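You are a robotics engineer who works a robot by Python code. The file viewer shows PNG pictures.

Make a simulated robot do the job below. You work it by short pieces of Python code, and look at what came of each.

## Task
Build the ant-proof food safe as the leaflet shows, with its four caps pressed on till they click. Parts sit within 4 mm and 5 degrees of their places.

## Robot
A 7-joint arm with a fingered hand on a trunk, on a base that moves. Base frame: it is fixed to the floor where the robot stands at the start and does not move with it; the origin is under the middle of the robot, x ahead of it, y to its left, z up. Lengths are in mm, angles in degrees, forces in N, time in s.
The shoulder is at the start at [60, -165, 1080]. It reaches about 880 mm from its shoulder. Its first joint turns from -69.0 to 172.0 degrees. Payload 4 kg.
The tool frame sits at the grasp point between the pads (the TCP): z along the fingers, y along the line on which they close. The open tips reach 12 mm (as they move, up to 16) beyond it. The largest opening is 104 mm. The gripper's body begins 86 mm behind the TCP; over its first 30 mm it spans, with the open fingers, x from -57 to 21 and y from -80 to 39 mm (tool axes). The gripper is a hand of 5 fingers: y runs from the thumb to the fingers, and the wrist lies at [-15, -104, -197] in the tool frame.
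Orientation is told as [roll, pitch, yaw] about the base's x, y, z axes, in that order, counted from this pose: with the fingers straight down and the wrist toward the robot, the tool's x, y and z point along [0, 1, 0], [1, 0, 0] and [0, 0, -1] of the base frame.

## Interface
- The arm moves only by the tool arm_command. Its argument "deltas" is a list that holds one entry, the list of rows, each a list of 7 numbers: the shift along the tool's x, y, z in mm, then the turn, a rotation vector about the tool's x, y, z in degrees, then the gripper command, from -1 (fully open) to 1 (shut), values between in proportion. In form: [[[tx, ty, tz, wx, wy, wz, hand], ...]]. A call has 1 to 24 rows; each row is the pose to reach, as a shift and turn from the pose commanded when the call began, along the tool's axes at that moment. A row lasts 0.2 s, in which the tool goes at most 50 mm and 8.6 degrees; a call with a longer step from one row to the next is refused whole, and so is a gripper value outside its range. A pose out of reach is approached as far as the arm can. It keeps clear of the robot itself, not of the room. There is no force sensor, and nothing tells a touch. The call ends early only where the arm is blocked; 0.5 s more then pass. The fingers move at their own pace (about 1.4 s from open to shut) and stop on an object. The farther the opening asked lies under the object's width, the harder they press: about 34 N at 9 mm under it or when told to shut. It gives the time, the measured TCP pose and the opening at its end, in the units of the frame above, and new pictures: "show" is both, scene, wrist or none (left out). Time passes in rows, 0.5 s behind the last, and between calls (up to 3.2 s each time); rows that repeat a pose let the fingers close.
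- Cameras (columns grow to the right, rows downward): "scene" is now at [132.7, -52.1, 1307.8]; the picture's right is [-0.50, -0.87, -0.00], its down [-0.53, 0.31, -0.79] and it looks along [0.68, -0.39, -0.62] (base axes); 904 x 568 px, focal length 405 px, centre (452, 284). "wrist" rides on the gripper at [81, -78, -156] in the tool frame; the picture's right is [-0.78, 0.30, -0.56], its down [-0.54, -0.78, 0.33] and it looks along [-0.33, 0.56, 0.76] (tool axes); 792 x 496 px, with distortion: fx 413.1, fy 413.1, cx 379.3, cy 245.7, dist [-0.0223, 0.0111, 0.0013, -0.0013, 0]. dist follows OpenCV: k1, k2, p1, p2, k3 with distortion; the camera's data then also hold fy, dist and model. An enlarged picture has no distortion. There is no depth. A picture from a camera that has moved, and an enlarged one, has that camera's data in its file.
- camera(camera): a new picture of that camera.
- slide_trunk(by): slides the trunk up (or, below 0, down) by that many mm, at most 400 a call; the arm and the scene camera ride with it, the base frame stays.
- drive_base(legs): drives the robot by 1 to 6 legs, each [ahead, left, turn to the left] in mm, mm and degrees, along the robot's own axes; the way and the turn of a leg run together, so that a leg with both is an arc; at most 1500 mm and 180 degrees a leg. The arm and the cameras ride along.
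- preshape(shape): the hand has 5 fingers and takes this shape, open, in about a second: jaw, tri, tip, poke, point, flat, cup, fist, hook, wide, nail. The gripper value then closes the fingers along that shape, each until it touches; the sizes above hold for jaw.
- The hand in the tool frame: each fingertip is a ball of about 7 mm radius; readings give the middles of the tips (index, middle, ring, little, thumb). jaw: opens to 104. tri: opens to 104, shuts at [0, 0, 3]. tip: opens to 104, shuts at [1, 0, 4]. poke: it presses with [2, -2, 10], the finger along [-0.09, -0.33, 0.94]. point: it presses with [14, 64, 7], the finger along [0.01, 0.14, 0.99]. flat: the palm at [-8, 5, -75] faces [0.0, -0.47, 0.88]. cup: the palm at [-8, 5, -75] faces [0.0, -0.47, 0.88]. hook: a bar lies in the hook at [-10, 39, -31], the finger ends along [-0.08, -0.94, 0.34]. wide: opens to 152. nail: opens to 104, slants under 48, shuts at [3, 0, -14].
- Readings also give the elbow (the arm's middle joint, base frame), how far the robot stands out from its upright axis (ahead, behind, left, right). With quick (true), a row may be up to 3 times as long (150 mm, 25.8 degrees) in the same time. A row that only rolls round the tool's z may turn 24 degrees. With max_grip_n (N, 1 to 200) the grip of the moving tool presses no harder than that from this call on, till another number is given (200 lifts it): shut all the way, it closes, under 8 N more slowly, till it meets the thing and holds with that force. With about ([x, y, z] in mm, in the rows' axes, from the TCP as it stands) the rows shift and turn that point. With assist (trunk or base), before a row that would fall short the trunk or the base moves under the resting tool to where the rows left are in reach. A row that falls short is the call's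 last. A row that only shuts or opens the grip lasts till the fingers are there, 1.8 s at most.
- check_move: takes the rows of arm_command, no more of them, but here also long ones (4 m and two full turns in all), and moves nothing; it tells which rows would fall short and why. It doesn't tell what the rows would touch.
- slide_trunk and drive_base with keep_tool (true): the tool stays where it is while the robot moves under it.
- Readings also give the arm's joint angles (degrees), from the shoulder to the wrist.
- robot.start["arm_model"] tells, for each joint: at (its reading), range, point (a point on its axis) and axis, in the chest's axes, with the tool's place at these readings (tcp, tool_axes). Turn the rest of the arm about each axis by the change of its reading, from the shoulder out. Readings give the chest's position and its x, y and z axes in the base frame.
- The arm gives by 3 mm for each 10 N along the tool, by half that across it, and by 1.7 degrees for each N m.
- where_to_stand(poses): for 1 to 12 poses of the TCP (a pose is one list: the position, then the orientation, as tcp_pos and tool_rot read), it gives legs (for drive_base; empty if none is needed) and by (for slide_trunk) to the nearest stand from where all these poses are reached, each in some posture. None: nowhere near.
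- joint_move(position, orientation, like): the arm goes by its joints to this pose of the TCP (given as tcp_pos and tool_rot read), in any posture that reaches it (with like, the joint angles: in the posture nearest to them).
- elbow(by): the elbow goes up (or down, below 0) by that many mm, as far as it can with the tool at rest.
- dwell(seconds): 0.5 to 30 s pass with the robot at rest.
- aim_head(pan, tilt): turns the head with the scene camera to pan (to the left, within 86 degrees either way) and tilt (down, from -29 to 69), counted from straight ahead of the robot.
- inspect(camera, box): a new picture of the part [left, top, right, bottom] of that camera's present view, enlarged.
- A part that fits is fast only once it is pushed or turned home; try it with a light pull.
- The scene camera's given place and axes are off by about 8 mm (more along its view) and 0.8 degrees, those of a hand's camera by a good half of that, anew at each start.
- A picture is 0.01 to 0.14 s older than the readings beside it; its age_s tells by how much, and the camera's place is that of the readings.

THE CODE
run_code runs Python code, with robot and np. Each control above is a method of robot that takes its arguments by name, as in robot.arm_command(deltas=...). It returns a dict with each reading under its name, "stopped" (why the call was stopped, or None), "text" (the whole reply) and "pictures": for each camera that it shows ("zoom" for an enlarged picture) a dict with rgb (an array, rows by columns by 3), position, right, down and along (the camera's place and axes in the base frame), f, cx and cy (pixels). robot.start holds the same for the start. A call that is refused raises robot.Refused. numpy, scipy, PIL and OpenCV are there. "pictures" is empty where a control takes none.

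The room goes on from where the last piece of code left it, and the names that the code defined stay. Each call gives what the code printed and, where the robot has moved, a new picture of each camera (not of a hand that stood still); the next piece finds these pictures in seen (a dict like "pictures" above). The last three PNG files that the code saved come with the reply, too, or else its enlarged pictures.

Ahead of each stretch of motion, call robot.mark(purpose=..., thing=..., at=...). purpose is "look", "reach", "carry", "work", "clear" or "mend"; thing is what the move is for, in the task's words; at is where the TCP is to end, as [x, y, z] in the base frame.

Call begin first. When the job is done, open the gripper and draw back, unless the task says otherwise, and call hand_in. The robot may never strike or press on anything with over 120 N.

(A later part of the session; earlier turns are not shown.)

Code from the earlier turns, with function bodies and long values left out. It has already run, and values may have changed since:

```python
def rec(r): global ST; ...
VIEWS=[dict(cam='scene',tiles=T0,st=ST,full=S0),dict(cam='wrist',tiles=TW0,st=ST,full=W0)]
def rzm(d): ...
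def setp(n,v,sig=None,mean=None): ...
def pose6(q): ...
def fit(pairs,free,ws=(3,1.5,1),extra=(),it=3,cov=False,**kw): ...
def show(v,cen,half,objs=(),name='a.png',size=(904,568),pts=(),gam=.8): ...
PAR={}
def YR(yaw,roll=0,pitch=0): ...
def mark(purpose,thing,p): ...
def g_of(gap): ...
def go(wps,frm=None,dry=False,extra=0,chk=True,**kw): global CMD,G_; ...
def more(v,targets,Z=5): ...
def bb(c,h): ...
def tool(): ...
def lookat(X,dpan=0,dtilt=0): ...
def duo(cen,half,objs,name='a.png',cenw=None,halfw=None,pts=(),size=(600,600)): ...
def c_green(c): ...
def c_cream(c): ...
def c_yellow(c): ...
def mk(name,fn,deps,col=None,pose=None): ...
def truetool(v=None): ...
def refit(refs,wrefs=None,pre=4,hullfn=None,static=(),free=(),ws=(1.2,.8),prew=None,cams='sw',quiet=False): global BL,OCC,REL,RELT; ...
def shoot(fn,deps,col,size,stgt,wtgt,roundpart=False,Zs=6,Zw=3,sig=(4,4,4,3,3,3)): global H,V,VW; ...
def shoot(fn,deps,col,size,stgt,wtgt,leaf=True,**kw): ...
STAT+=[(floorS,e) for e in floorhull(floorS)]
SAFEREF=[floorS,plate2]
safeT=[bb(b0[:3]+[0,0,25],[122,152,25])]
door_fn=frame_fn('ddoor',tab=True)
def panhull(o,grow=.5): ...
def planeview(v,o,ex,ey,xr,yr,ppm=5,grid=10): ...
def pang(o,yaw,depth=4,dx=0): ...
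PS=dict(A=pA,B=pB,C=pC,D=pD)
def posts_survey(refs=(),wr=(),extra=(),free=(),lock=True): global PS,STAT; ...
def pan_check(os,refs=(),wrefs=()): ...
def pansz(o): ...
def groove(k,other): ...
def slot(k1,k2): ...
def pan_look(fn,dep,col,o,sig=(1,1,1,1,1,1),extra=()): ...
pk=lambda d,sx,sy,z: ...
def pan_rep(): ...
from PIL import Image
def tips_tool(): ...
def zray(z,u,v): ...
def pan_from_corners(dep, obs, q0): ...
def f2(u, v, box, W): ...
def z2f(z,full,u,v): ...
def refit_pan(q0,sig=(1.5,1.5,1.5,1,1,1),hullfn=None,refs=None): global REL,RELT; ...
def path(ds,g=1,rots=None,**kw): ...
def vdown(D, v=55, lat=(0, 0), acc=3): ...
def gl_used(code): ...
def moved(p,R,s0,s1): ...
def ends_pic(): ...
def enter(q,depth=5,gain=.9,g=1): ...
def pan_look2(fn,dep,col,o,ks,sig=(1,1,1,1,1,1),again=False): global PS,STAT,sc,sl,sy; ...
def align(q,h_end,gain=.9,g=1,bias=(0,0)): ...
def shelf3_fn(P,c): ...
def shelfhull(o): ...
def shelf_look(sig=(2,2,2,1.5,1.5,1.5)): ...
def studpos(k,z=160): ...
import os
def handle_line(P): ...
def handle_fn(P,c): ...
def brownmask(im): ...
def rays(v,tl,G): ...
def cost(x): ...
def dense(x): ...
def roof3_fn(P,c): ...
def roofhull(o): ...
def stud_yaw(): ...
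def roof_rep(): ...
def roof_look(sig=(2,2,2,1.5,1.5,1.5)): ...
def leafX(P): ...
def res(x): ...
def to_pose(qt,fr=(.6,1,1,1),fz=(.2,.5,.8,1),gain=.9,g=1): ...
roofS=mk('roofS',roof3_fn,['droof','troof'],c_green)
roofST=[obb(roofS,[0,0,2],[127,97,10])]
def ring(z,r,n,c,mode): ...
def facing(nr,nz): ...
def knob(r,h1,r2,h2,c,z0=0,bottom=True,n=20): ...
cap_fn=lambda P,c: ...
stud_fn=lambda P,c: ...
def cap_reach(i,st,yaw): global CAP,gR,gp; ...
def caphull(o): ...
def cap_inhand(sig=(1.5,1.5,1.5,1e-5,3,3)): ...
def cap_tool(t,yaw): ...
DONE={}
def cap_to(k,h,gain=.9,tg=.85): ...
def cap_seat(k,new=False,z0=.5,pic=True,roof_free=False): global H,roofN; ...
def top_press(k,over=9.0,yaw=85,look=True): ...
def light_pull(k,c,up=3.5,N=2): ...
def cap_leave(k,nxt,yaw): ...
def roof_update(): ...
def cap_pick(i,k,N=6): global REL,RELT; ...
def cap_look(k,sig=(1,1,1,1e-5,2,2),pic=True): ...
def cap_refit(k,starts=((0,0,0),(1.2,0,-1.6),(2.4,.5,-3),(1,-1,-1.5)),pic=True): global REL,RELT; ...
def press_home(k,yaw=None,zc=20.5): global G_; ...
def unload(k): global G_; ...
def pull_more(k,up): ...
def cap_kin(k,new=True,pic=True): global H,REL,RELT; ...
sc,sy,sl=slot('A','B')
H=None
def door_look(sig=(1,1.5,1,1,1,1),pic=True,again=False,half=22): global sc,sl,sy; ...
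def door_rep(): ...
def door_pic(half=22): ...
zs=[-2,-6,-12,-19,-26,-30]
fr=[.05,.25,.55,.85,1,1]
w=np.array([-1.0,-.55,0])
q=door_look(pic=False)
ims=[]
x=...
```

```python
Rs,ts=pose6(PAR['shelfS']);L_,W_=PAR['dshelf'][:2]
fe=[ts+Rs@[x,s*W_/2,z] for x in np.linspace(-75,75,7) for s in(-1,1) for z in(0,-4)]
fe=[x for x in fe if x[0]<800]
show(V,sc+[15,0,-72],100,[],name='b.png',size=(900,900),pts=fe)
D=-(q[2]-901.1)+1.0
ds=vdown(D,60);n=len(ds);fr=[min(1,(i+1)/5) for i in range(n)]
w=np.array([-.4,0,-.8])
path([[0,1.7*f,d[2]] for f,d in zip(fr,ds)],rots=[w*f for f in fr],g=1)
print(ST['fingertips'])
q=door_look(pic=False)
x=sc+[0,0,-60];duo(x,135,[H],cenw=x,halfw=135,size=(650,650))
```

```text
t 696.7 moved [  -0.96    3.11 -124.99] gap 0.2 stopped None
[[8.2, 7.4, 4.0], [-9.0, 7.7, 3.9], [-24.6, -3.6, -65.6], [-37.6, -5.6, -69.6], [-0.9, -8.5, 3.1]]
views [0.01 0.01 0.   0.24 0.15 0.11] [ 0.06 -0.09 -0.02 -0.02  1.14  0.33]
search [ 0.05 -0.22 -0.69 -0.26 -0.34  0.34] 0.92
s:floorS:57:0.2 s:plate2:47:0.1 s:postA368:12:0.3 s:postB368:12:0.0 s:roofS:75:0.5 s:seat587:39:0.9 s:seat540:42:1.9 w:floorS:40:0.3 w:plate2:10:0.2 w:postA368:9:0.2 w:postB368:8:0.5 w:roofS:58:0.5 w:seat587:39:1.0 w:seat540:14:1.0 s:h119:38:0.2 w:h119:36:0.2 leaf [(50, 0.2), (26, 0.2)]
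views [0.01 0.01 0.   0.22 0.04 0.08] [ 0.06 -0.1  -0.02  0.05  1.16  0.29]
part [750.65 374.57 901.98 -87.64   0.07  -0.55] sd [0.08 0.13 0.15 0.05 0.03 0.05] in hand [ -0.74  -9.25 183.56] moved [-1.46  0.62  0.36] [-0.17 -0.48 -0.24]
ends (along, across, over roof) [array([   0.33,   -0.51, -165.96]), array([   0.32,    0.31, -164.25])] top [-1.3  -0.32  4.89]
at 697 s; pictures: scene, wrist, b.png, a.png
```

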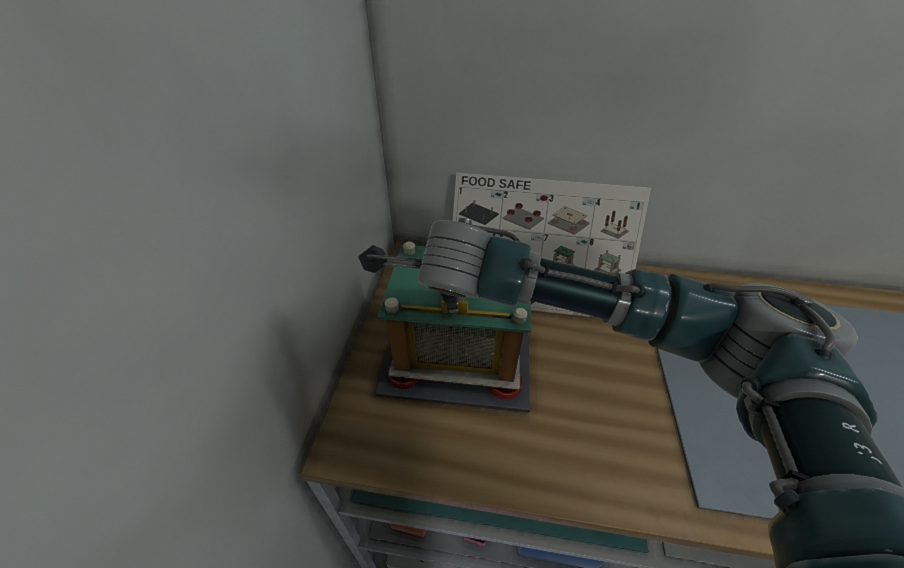

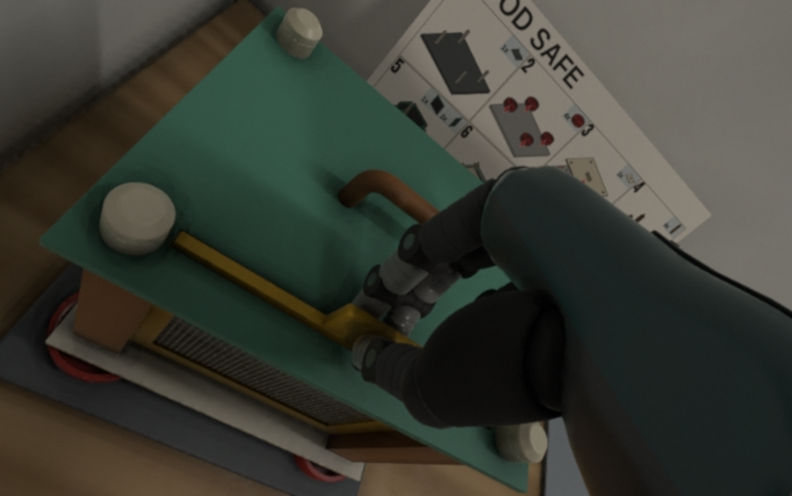

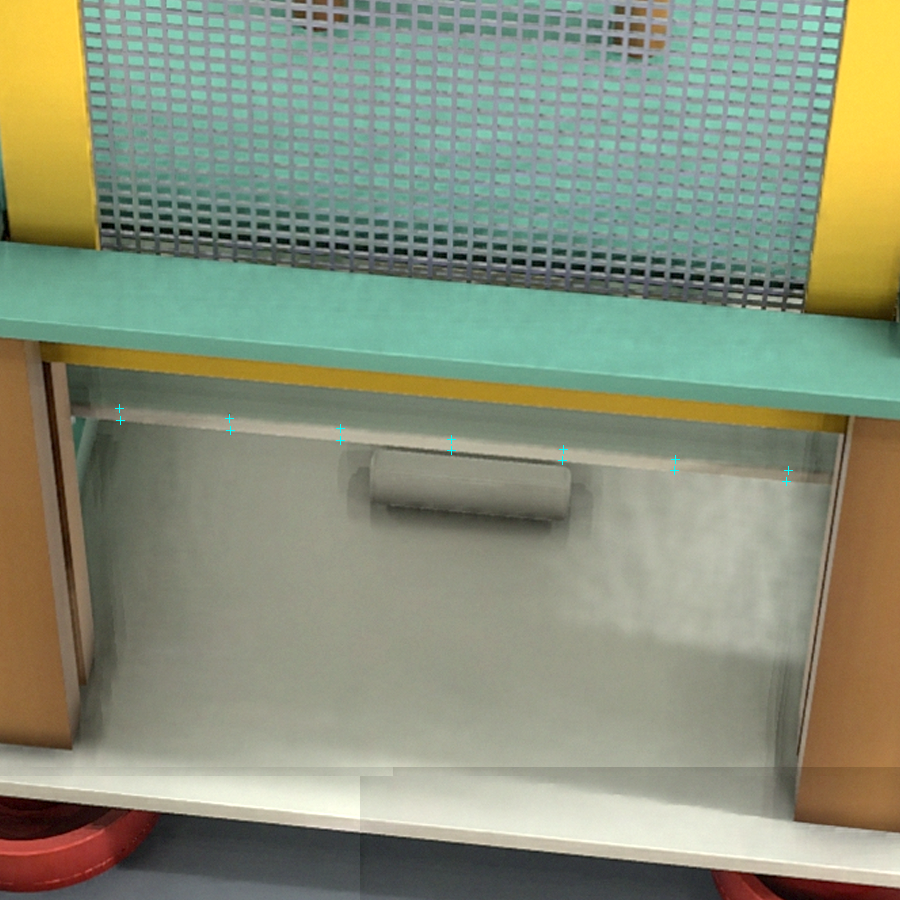

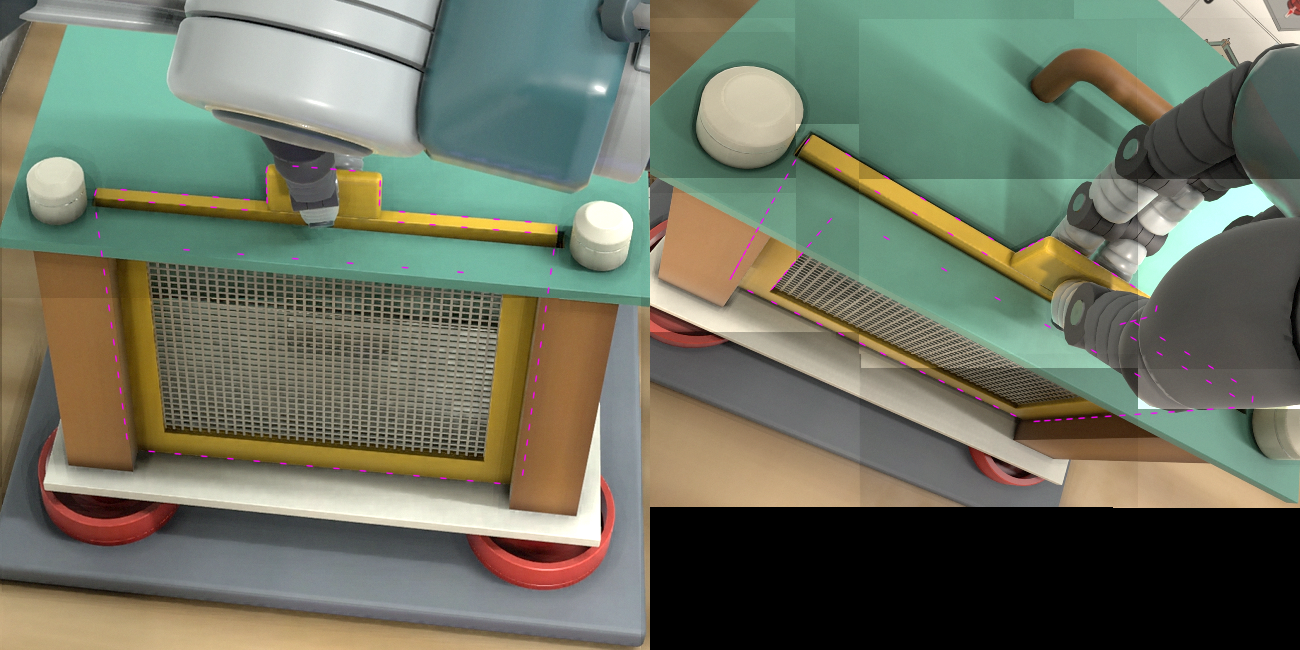

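```python
go_=g_of(16)
path([[.1,-.7,-.6],[.2,-1.3,-1.2],[.2,-1.3,-1.2],[.2,-1.3,-1.2]],g=[1,1,go_,go_])
nxt=[640,110,1170];mark('clear','door',nxt)
p,R=tool()
go([dict(p=p+[0,0,55],R=R,v=80,g=go_),dict(p=nxt,R=YR(15),v=170,g=-1)])
lookat([820,375,980])
```

```text
t 699.2 moved [ 1.98 -1.37 -1.83] gap 13.0 stopped None
t 702.5 tcp [ 639.46  108.85 1169.18] err [-0.54 -1.15 -0.82] rot err [ 0.09 -0.28 -0.27] gap 94.3 q [70, 92, -64, 138, 67, -67, 49] elb z 1346.5
at 704 s; pictures: scene, wrist
```

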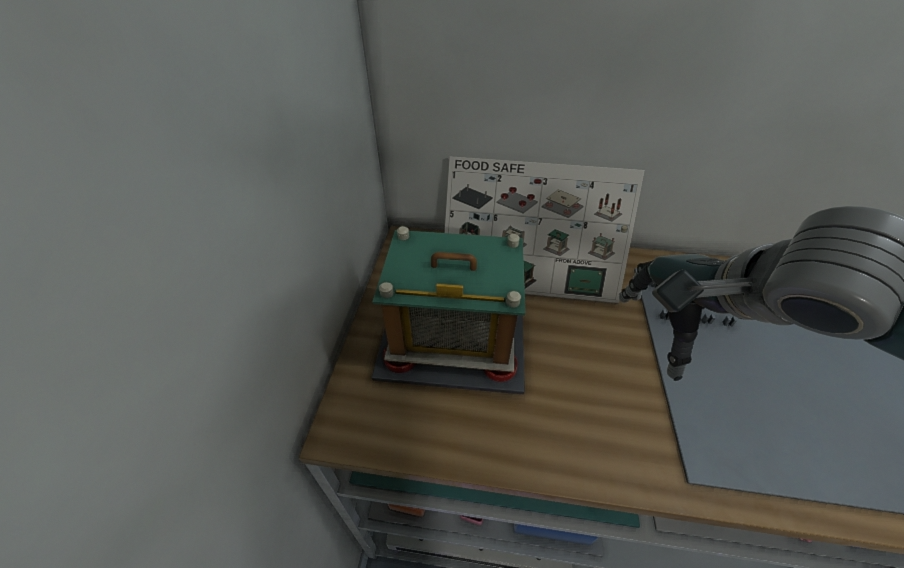

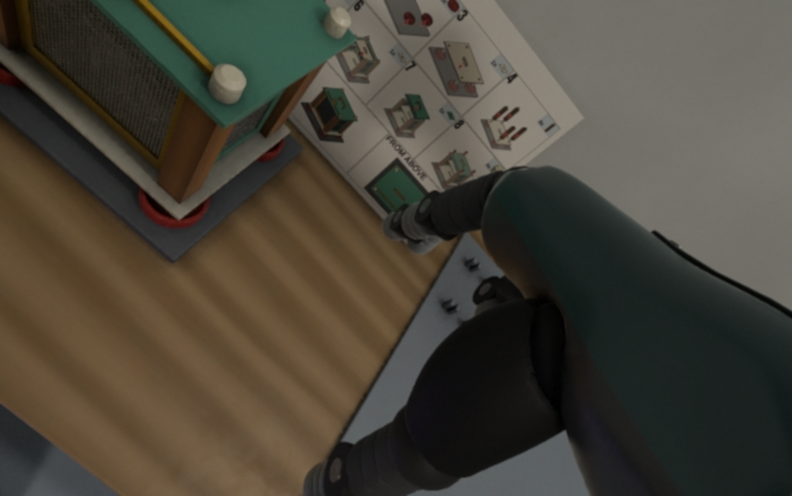

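```python
Hs=H;H=None
shoot(None,None,None,None,safeT+roofST+[bb([751,375,990],[15,100,105])],[bb([800,300,980],[90,70,120])],Zs=6,Zw=3)
setp('doorF',[sc[0],sc[1],901.3,sy,0,0],[1,1.5,2,.6,.6,.6]);doorF=mk('doorF',door_fn,['ddoor'],c_yellow)
setp('roofF',PAR['roofS'],[.8,.8,1,.3,.4,.4]);roofF=mk('roofF',roof3_fn,['droof','troof'],c_green)
cs={}
for k in 'ABCD':
    s_=PAR['stud'+k][:3];setp('capF'+k,[s_[0],s_[1],s_[2]+.4,0,0,0],[.5,.5,2.5,1e-5,1,1]);cs[k]=mk('capF'+k,cap_fn,['dcap'],c_cream)
st=[(a,e) for a,e in STAT if a is not roofS and a not in DONE.values()]+[(roofF,e) for e in roofhull(roofF)]+[(o,e) for o in cs.values() for e in caphull(o)]
refit(SAFEREF+[PS['A'],PS['B'],roofF,doorF]+list(cs.values()),SAFEREF+[PS['B'],roofF,doorF,cs['B'],cs['C']],static=st,pre=2.5,free=['doorF','roofF']+['capF'+k for k in 'ABCD'],ws=(1.5,1,.8))
print('door',PAR['doorF'],'vs',sc[:2],901.1,sy);print('roof',PAR['roofF'])
for k in 'ABCD': print(k,(PAR['capF'+k][:3]-PAR['stud'+k][:3]).round(2),PAR['capF'+k][4:].round(1))
show(V,[800,375,975],175,[],name='a.png',size=(1000,1000))
show(VW,[790,300,975],130,[],name='b.png',size=(800,800))
z=robot.inspect(camera='scene',box=[440,150,650,310]);Image.fromarray(z['pictures']['zoom']['rgb']).save('c.png')
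```

```text
s:floorS:56:0.3 s:plate2:47:0.2 s:postA368:19:0.6 s:postB368:20:0.6 s:roofF:119:0.3 s:doorF:47:0.2 s:capFA:45:0.5 s:capFB:48:0.6 s:capFC:44:0.4 s:capFD:46:0.4 w:floorS:67:0.6 w:plate2:3:0.1 w:postB368:18:0.3 w:roofF:61:0.6 w:doorF:27:0.3 w:capFB:45:0.7 w:capFC:42:0.4 leaf [(73, 0.2), (50, 0.1)]
views [ 0.01  0.03 -0.    0.03  0.06  0.28] [-0.02  0.03  0.   -0.7   0.69 -1.18]
door [750.73 374.48 901.33 -87.73   0.16   0.02] vs [750.74 374.9 ] 901.1 -87.89674840223036
roof [ 820.33  377.45 1067.08  -87.77   -0.16   -0.06]
A [-0.18  0.    0.23] [ 0.5 -0.2]
B [0.3  0.39 1.66] [-0.3 -0.1]
C [-0.13 -0.08  0.27] [-0.1 -0.2]
D [-0.05 -0.19  0.26] [-0.4 -0.1]
at 714 s; pictures: a.png, b.png, c.png
```

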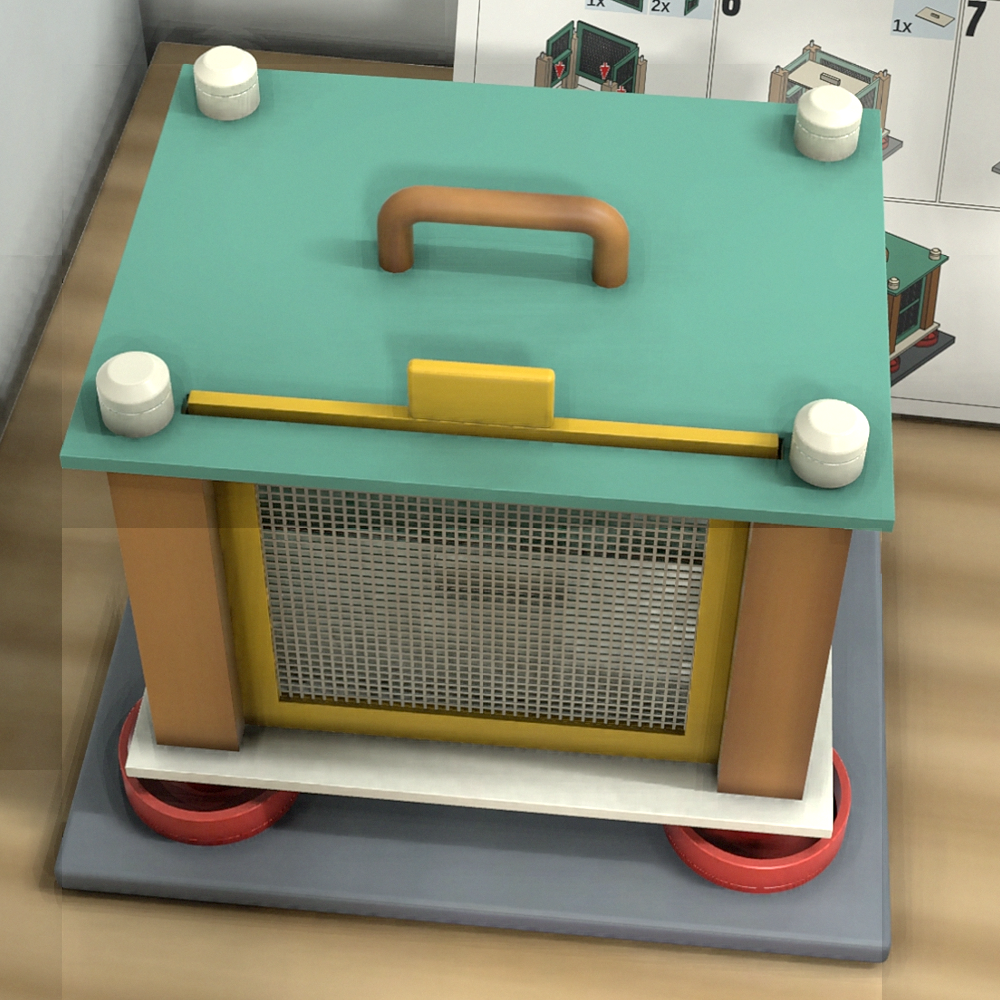

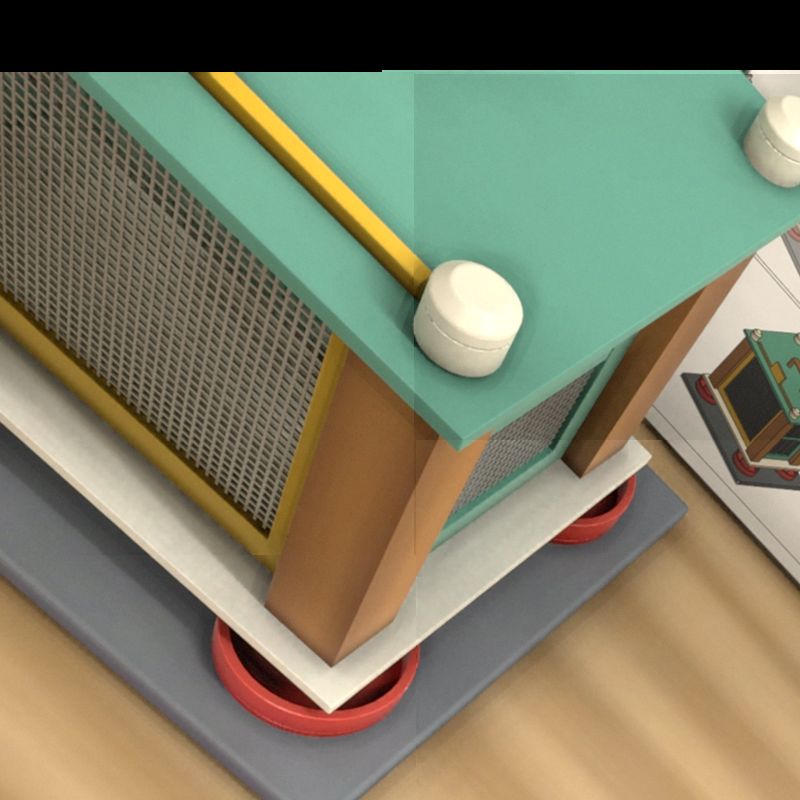

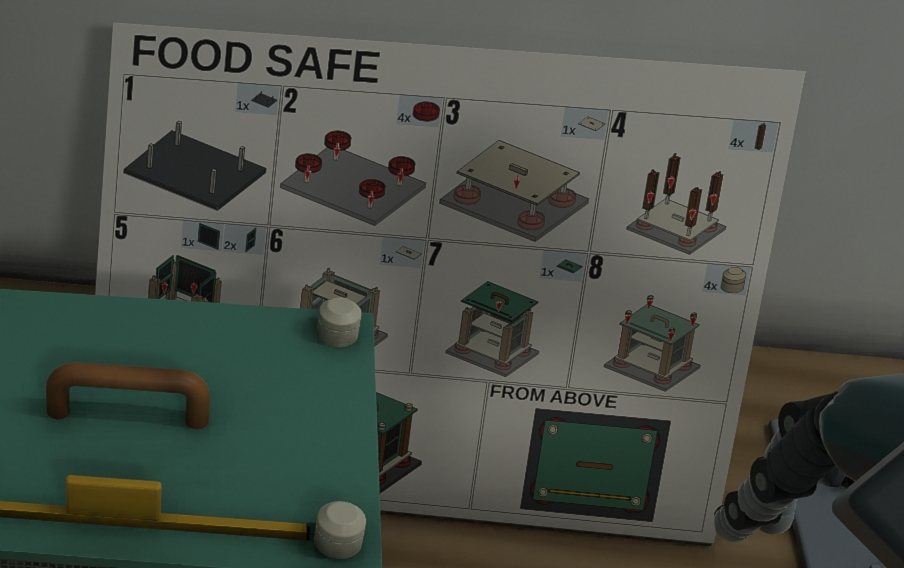

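```python
setp('capLow',list(PAR['studB'][:3]+[0,0,.25])+[0,0,0],[1e-3]*6);capLow=mk('capLow',cap_fn,['dcap'],c_cream)
sB=PAR['studB'][:3]
duo(sB+[0,0,9],22,[cs['B'],roofF],name='a.png',cenw=sB+[0,0,9],halfw=22,size=(600,600))
duo(sB+[0,0,9],22,[capLow,roofF],name='b.png',cenw=sB+[0,0,9],halfw=22,size=(600,600))
vs=list(VIEWS.values()) if isinstance(VIEWS,dict) else VIEWS
print([(v['id'],v['st']['time']) for v in vs if v['cam']=='scene' and v['st']['time']>480])
```

```text
[(250, 482.4), (252, 486.5), (254, 487.6), (256, 494.6), (258, 496.1), (260, 497.1), (262, 497.9), (264, 499.0), (266, 500.3), (268, 501.8), (270, 503.7), (272, 505.2), (274, 508.9), (276, 510.4), (278, 512.1), (280, 512.1), (282, 514.0), (284, 515.5), (286, 517.9), (288, 518.8), (290, 524.1), (292, 524.1), (294, 528.4), (296, 531.8), (298, 535.7), (300, 545.2), (302, 546.6), (304, 547.8), (306, 552.7), (308, 555.5), (310, 557.8), (312, 558.5), (314, 559.2), (316, 564.9), (318, 564.9), (320, 570.4), (322, 574.6), (324, 579.8), (326, 592.7), (328, 595.0), (330, 596.4), (332, 601.4), (334, 603.3), (336, 605.8), (338, 606.5), (340, 607.2), (342, 613.2), (344, 619.9), (346, 623.2), (348, 627.7), (350, 635.8), (352, 639.3), (354, 640.4), (356, 641.5), (358, 646.4), (360, 648.4), (362, 650.9), (364, 651.7), (366, 655.7), (368, 655.7), (370, 660.0), (372, 662.3), (374, 664.3), (376, 665.9), (378, 670.9), (380, 679.2), (382, 681.8), (384, 683.1), (386, 684.0), (388, 684.7), (390, 685.7), (392, 685.7), (394, 686.5), (396, 687.6), (398, 688.4), (400, 689.1), (402, 689.8), (404, 690.8), (406, 692.2), (408, 693.7), (410, 696.7), (412, 703.9)]
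at 714 s; pictures: a.png, b.png
```

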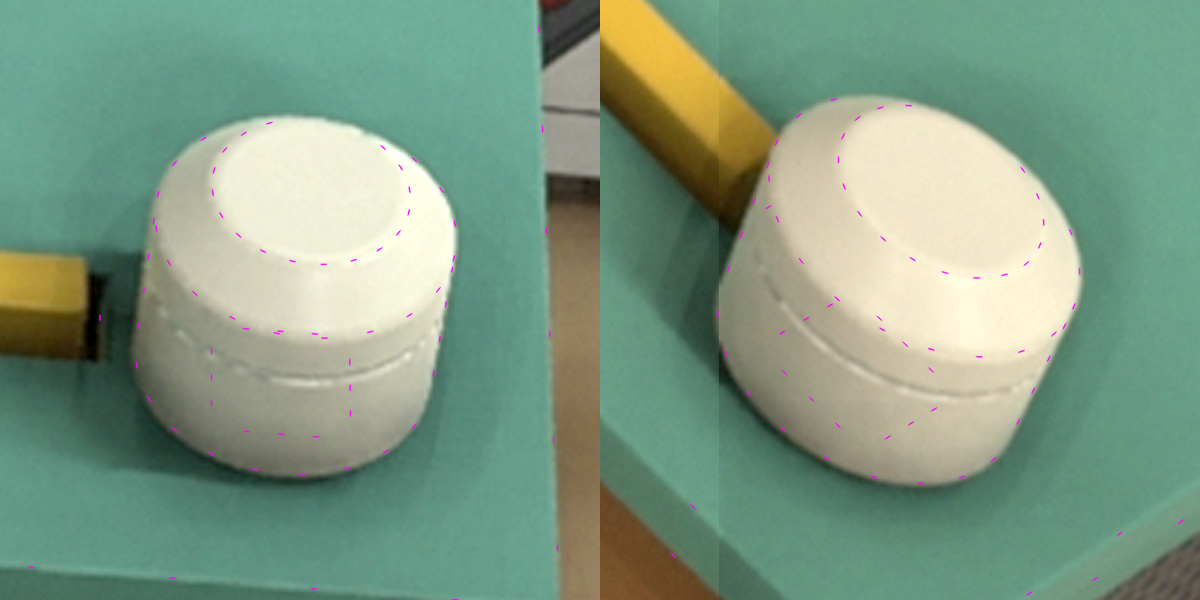

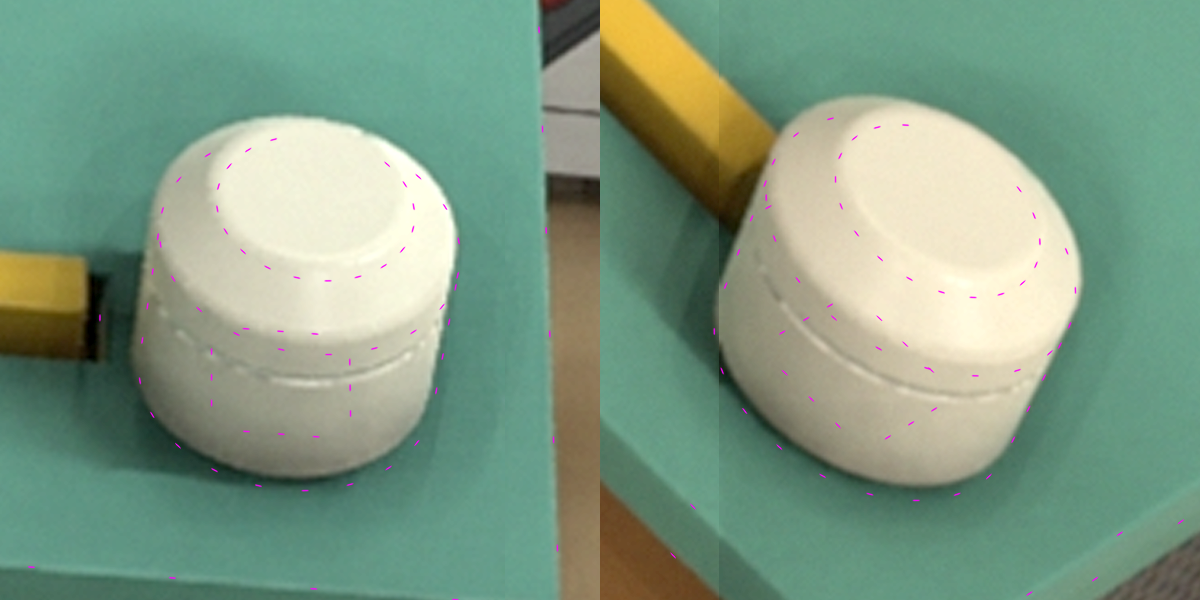

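```python
import io,contextlib
xyB=PAR['capFB'][:2].copy();xyA=PAR['capFA'][:2].copy()
for v in vs:
    if v['cam']!='scene' or not(282<=v['id']<=360): continue
    if v['id'] in(320,322,324,344,346,348): continue
    out=[]
    for k,xy in(('B',xyB),('A',xyA)):
        n='tr%s%d'%(k,v['id']);s0=PAR['stud'+k][2]
        setp(n,[xy[0],xy[1],s0+1,0,0,0],[.15,.25,3,1e-5,1e-5,1e-5]);ob=mk(n,cap_fn,['dcap'],c_cream)
        try:
            with contextlib.redirect_stdout(io.StringIO()): fit([(v,ob)],[n],ws=(2,1.2,.8))
            out.append(round(float(PAR[n][2]-s0),2))
        except Exception as e: out.append(None)
    print(v['id'],v['st']['time'],out,'tool',np.round(v['tp']) if 'tp' in v else '')
```

```text
282 514.0 [3.72, None] tool [ 748.  269. 1096.]
284 515.5 [0.82, None] tool [ 752.  267. 1099.]
286 517.9 [0.86, None] tool [ 749.  269. 1082.]
288 518.8 [3.81, None] tool [ 749.  269. 1083.]
290 524.1 [0.81, None] tool [ 759.  129. 1141.]
292 524.1 [0.89, None] tool [ 759.  129. 1141.]
294 528.4 [0.36, None] tool [ 720. -388. 1139.]
296 531.8 [0.43, None] tool [ 759. -484.  894.]
298 535.7 [0.51, None] tool [ 757. -482.  912.]
300 545.2 [0.76, 4.91] tool [ 742.  477. 1103.]
302 546.6 [0.74, 1.18] tool [ 742.  478. 1093.]
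304 547.8 [0.54, 4.38] tool [ 743.  478. 1083.]
306 552.7 [1.4, 2.93] tool [ 742.  477. 1094.]
308 555.5 [1.92, 1.08] tool [ 744.  478. 1098.]
310 557.8 [1.89, 0.83] tool [ 744.  477. 1082.]
312 558.5 [1.89, 1.45] tool [ 744.  479. 1082.]
314 559.2 [1.87, 2.61] tool [ 743.  479. 1087.]
316 564.9 [2.1, 0.34] tool [ 770.  151. 1146.]
318 564.9 [2.08, 0.39] tool [ 770.  151. 1146.]
326 592.7 [1.95, 0.31] tool [ 895.  486. 1099.]
328 595.0 [1.86, 0.28] tool [ 891.  482. 1092.]
330 596.4 [1.97, 0.4] tool [ 892.  483. 1080.]
332 601.4 [1.92, 0.28] tool [ 893.  484. 1095.]
334 603.3 [2.01, 0.38] tool [ 892.  483. 1099.]
336 605.8 [2.11, 0.33] tool [ 892.  484. 1082.]
338 606.5 [1.42, 0.24] tool [ 892.  485. 1082.]
340 607.2 [1.96, 0.33] tool [ 891.  484. 1088.]
342 613.2 [1.91, 0.35] tool [ 772.  152. 1145.]
350 635.8 [2.03, 0.26] tool [ 796.   73. 1143.]
352 639.3 [2.12, 0.36] tool [ 899.  276. 1101.]
354 640.4 [2.13, 0.38] tool [ 900.  276. 1094.]
356 641.5 [1.99, 0.37] tool [ 898.  276. 1084.]
358 646.4 [1.26, -0.17] tool [ 899.  275. 1094.]
360 648.4 [1.9, 0.35] tool [ 902.  273. 1098.]
at 714 s; pictures: none, as the robot has not moved
```

```python
mark('mend','cap',sB+[0,0,29])
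Rg=YR(5);tp=PAR['capFB'][:3]*[1,1,0]+[0,0,sB[2]]
go([dict(p=tp+[-25,-35,85],R=Rg,v=160,g=1),dict(p=tp+[0,0,60],R=Rg,v=90,g=1),dict(p=tp+[0,0,39],R=Rg,v=50,g=1)],max_grip_n=20)
G_=1
STAT=[(a,e) for a,e in STAT if a is not DONE['B']]+[(doorF,e) for e in panhull(doorF)]
Bold=DONE.pop('B')
o=cap_seat('B',new=True,z0=1.7,pic=False)
pt_,Rt_=truetool();print('tool - cap',pt_-PAR[o.name][:3],ST['fingertips'])
duo(sB+[0,0,20],32,[o,roofN],cenw=sB+[0,0,20],halfw=32,size=(500,500))
```

```text
t 716.6 tcp [ 751.06  272.21 1105.94] err [ 0.96  2.42 -0.11] rot err [ 0.13  0.13 -0.15] gap 0.3 q [71, 50, -73, 115, 45, -84, 70] elb z 1270.1
s:floorS:58:0.3 s:plate2:48:0.1 s:postA368:12:0.3 s:postB368:12:0.1 s:roofN821:88:0.4 s:seat820:38:0.8 w:roofN821:43:0.4 w:seat820:24:0.6 leaf [(29, 0.2), (32, 0.2)]
views [ 0.    0.02 -0.    0.27 -0.01  0.14] [-0.03  0.04  0.01  0.21  1.25 -0.77]
cap [0.55 0.48 1.39] tilt [ 0.1 -1.3] roof there -0.09 => cap over roof 1.48
tool - cap [-0.62  1.52 37.84] [[9.5, 2.8, 4.0], [-8.8, 4.0, 3.6], [-25.4, -7.2, -54.3], [-35.6, -7.9, -62.6], [0.4, -12.1, 2.3]]
at 717 s; pictures: scene, wrist, a.png
```

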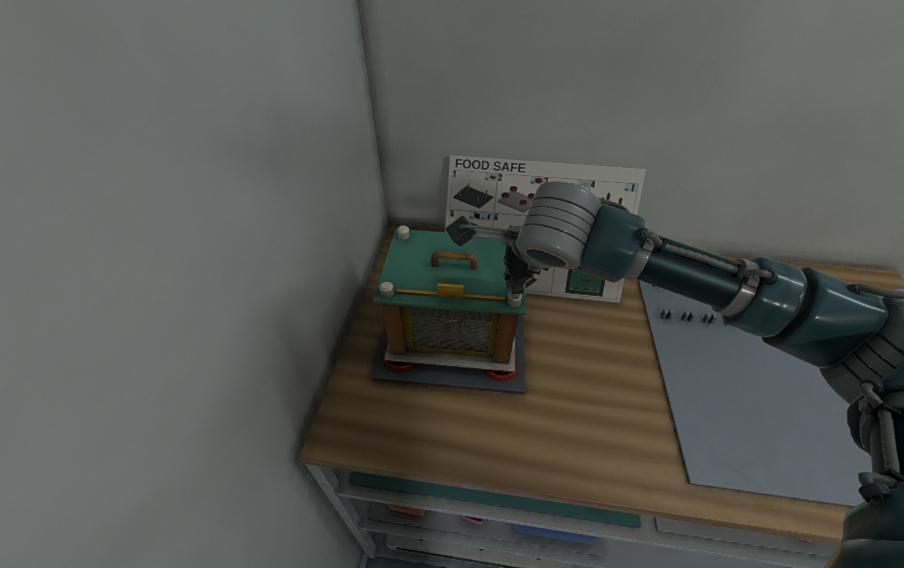

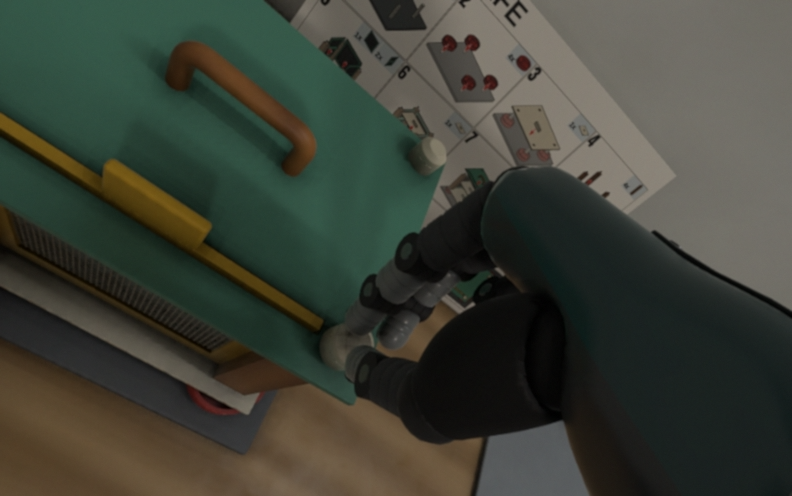

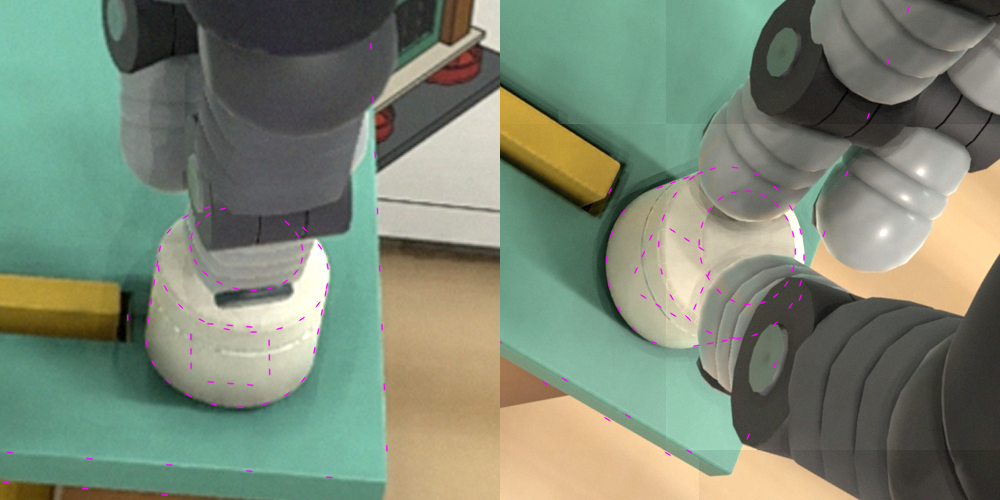

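```python
h0=pt_[2]-sB[2];zc=24.5
L=[(.6,36.5),(1,33),(1,30),(1,27),(1,zc),(1,zc)]
path([[1.4*f,-1.5*f,z-h0] for f,z in L],g=1)
o=cap_seat('B',new=True,z0=.5,pic=False)
e=truetool()[0]-sB;print('tool - stud',e.round(2),'about %.0f N'%((e[2]-zc)/.3),ST['fingertips'])
duo(sB+[0,0,15],30,[o,roofN],cenw=sB+[0,0,15],halfw=30,size=(500,500))
```

```text
t 718.3 moved [ -0.28  -1.66 -10.45] gap 0.2 stopped None
s:floorS:57:0.3 s:plate2:48:0.1 s:postA368:12:0.3 s:postB368:12:1.3 s:roofN825:91:0.4 s:seat824:30:0.8 w:roofN825:54:0.5 w:seat824:19:0.6 leaf [(35, 0.1), (28, 0.2)]
views [ 0.    0.04 -0.01 -0.27 -0.09  0.45] [ 0.05 -0.1  -0.04  0.4   1.39 -1.08]
cap [ 0.86 -0.92  1.6 ] tilt [-0.8 -1.6] roof there 0.24 => cap over roof 1.36
tool - stud [-0.48  0.62 28.89] about 15 N [[8.0, 2.8, 3.8], [-9.5, 0.7, 3.0], [-26.0, -6.6, -65.2], [-36.8, -6.1, -69.8], [0.8, -2.0, 0.9]]
at 718 s; pictures: scene, wrist, a.png
```

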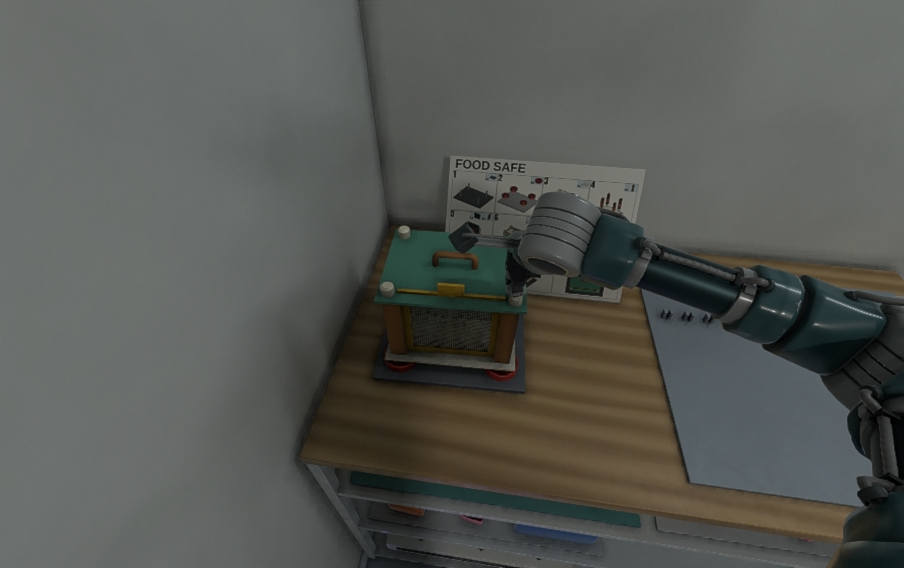

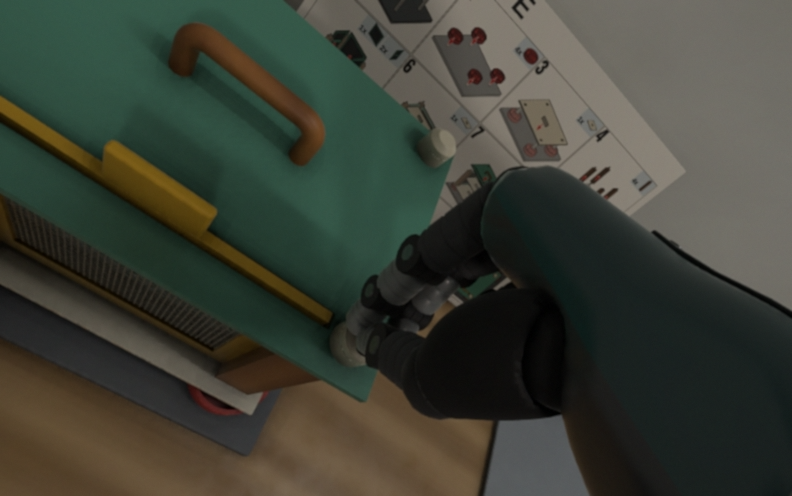

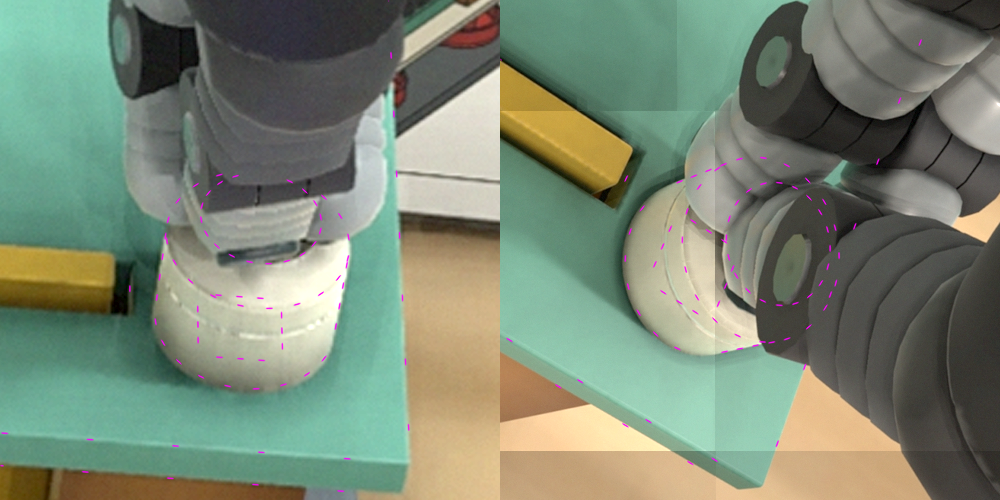

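```python
zc=21.2
path([[0,.4,-1.6],[0,.8,-3.3],[0,.8,-3.3]],g=1)
o=cap_seat('B',new=True,z0=.5,pic=False)
e=truetool()[0]-sB;print('tool - stud',e.round(2),'about %.0f N'%((e[2]-zc)/.3),ST['fingertips'])
duo(sB+[0,0,15],30,[o,roofN],cenw=sB+[0,0,15],halfw=30,size=(500,500))
```

```text
t 719.3 moved [-2.37  3.54 -1.25] gap 0.2 stopped None
s:floorS:57:0.2 s:plate2:48:0.2 s:postA368:12:0.6 s:postB368:12:1.0 s:roofN829:95:0.5 s:seat828:20:2.4 w:roofN829:28:0.9 w:seat828:20:1.1 leaf [(38, 0.1), (27, 0.4)]
views [ 0.01  0.05 -0.01 -0.52  0.04  0.22] [-0.09 -0.08 -0.13  2.09  0.69  0.22]
cap [ 2.89 -0.65  2.82] tilt [ 1.3 -1.6] roof there 1.54 => cap over roof 1.28
tool - stud [-1.31  2.61 27.79] about 22 N [[8.0, 2.8, 3.8], [-12.1, -3.4, 0.9], [-25.7, -3.7, -64.9], [-36.8, -6.1, -69.8], [-2.1, 0.9, -0.4]]
at 719 s; pictures: scene, wrist, a.png
```

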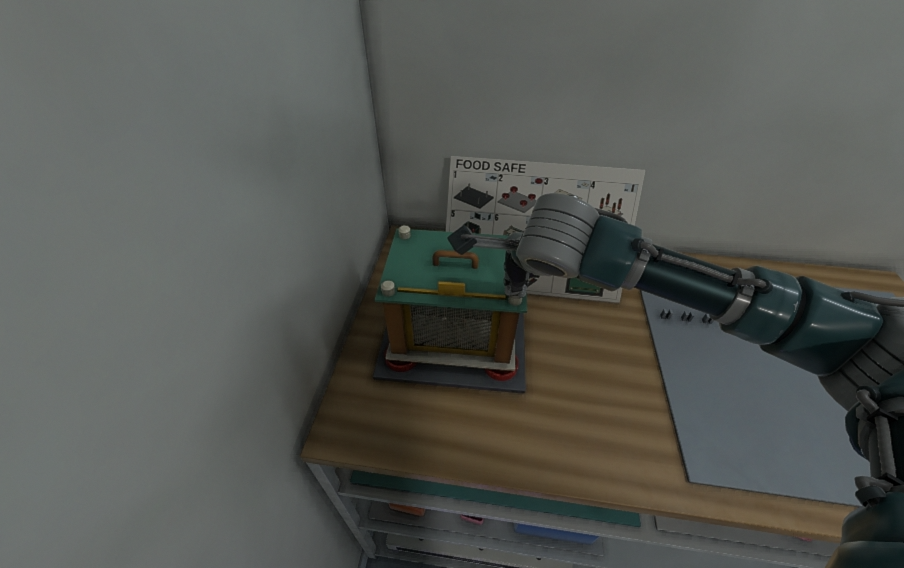

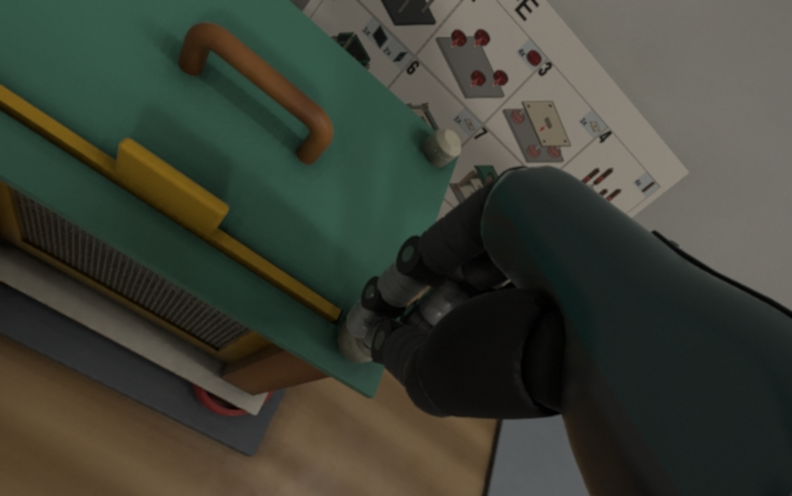

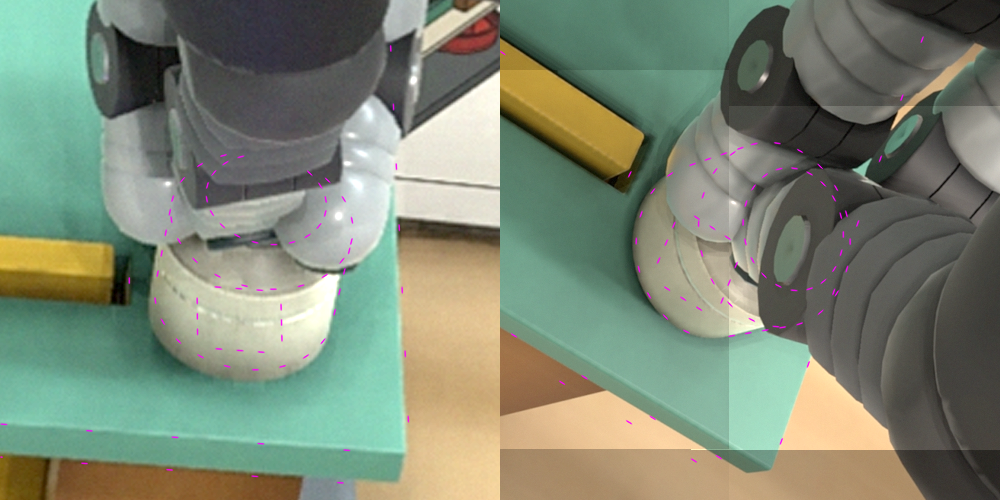

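```python
go_=g_of(33)
path([[0,0,4],[0,0,9],[0,0,12.5],[0,0,12.5],[0,0,12.5]],g=[1,1,1,go_,go_]);G_=go_
def final_survey(wr='B',pic=True):
    global H
    H=None;t=str(len(PAR))
    shoot(None,None,None,None,safeT+roofST+[bb([751,375,990],[15,100,105])],[bb(sB+[0,0,8],[28,28,16])],Zs=6,Zw=5);more(VW,roofST+[bb([780,300,980],[50,70,110])],2.2)
    setp('doorF'+t,[sc[0],sc[1],901.3,sy,0,0],[1,1.5,2,.6,.6,.6]);dF=mk('doorF'+t,door_fn,['ddoor'],c_yellow)
    setp('roofF'+t,PAR['roofS'],[1,1,1,.4,.4,.4]);rF=mk('roofF'+t,roof3_fn,['droof','troof'],c_green)
    c={}
    for k in 'ABCD':
        s_=PAR['capF'+k][:3];setp('capF'+k+t,[s_[0],s_[1],sB[2]+.9,0,0,0],[.4,.4,2.5,1e-5,1,1]);c[k]=mk('capF'+k+t,cap_fn,['dcap'],c_cream)
    st=[(a,e) for a,e in STAT if a is not roofS and a is not doorF and a not in DONE.values()]+[(rF,e) for e in roofhull(rF)]+[(o,e) for o in c.values() for e in caphull(o)]+[(dF,e) for e in panhull(dF)]
    refit(SAFEREF+[PS['A'],PS['B'],rF,dF]+list(c.values()),SAFEREF+[PS['B'],rF,dF]+list(c.values()),static=st,pre=2.5,free=[dF.name,rF.name]+[x.name for x in c.values()],ws=(1.5,1,.8))
    print('door',PAR[dF.name]);print('roof',PAR[rF.name])
    for k in 'ABCD': print(k,(PAR[c[k].name][:3]-PAR['stud'+k][:3]).round(2),PAR[c[k].name][4:].round(1))
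    if pic: duo(sB+[0,0,10],26,[c['B'],rF],cenw=sB+[0,0,10],halfw=26,size=(500,500))
    return c,rF,dF
c,rF,dF=final_survey();print(truetool()[0]-sB,ST['fingertips'])
```

```text
t 721.3 moved [ 1.87 -1.83  4.36] gap 31.7 stopped None
s:floorS:58:0.4 s:plate2:48:0.1 s:postA368:12:1.0 s:postB368:12:0.1 s:roofF830:88:0.5 s:doorF830:47:0.3 s:capFA830:44:0.5 s:capFB830:14:0.8 s:capFD830:46:0.3 w:floorS:34:0.2 w:plate2:8:0.0 w:postB368:13:1.0 w:roofF830:48:0.6 w:doorF830:40:0.3 w:capFB830:48:0.3 w:capFC830:40:0.5 leaf [(33, 0.2), (26, 0.1)]
views [ 0.01  0.02 -0.    0.12 -0.04  0.24] [ 0.06  0.1   0.04  0.95  0.35 -0.06]
door [750.81 374.52 901.33 -87.59   0.14   0.08]
roof [ 821.33  377.46 1066.68  -87.98   -0.14    0.05]
A [-0.24 -0.23  0.35] [ 0.5 -0.2]
B [0.15 0.25 0.52] [-1.2 -0.1]
C [-0.3  -0.05  0.32] [ 0.4 -0.3]
D [-0.11 -0.25  0.38] [-0.1 -0.4]
[ 0.81  1.85 32.19] [[9.1, 22.6, 3.8], [-9.1, 22.9, 4.1], [-25.9, -7.1, -55.3], [-37.0, -7.8, -62.3], [0.2, -25.1, 3.6]]
at 721 s; pictures: scene, wrist, a.png
```

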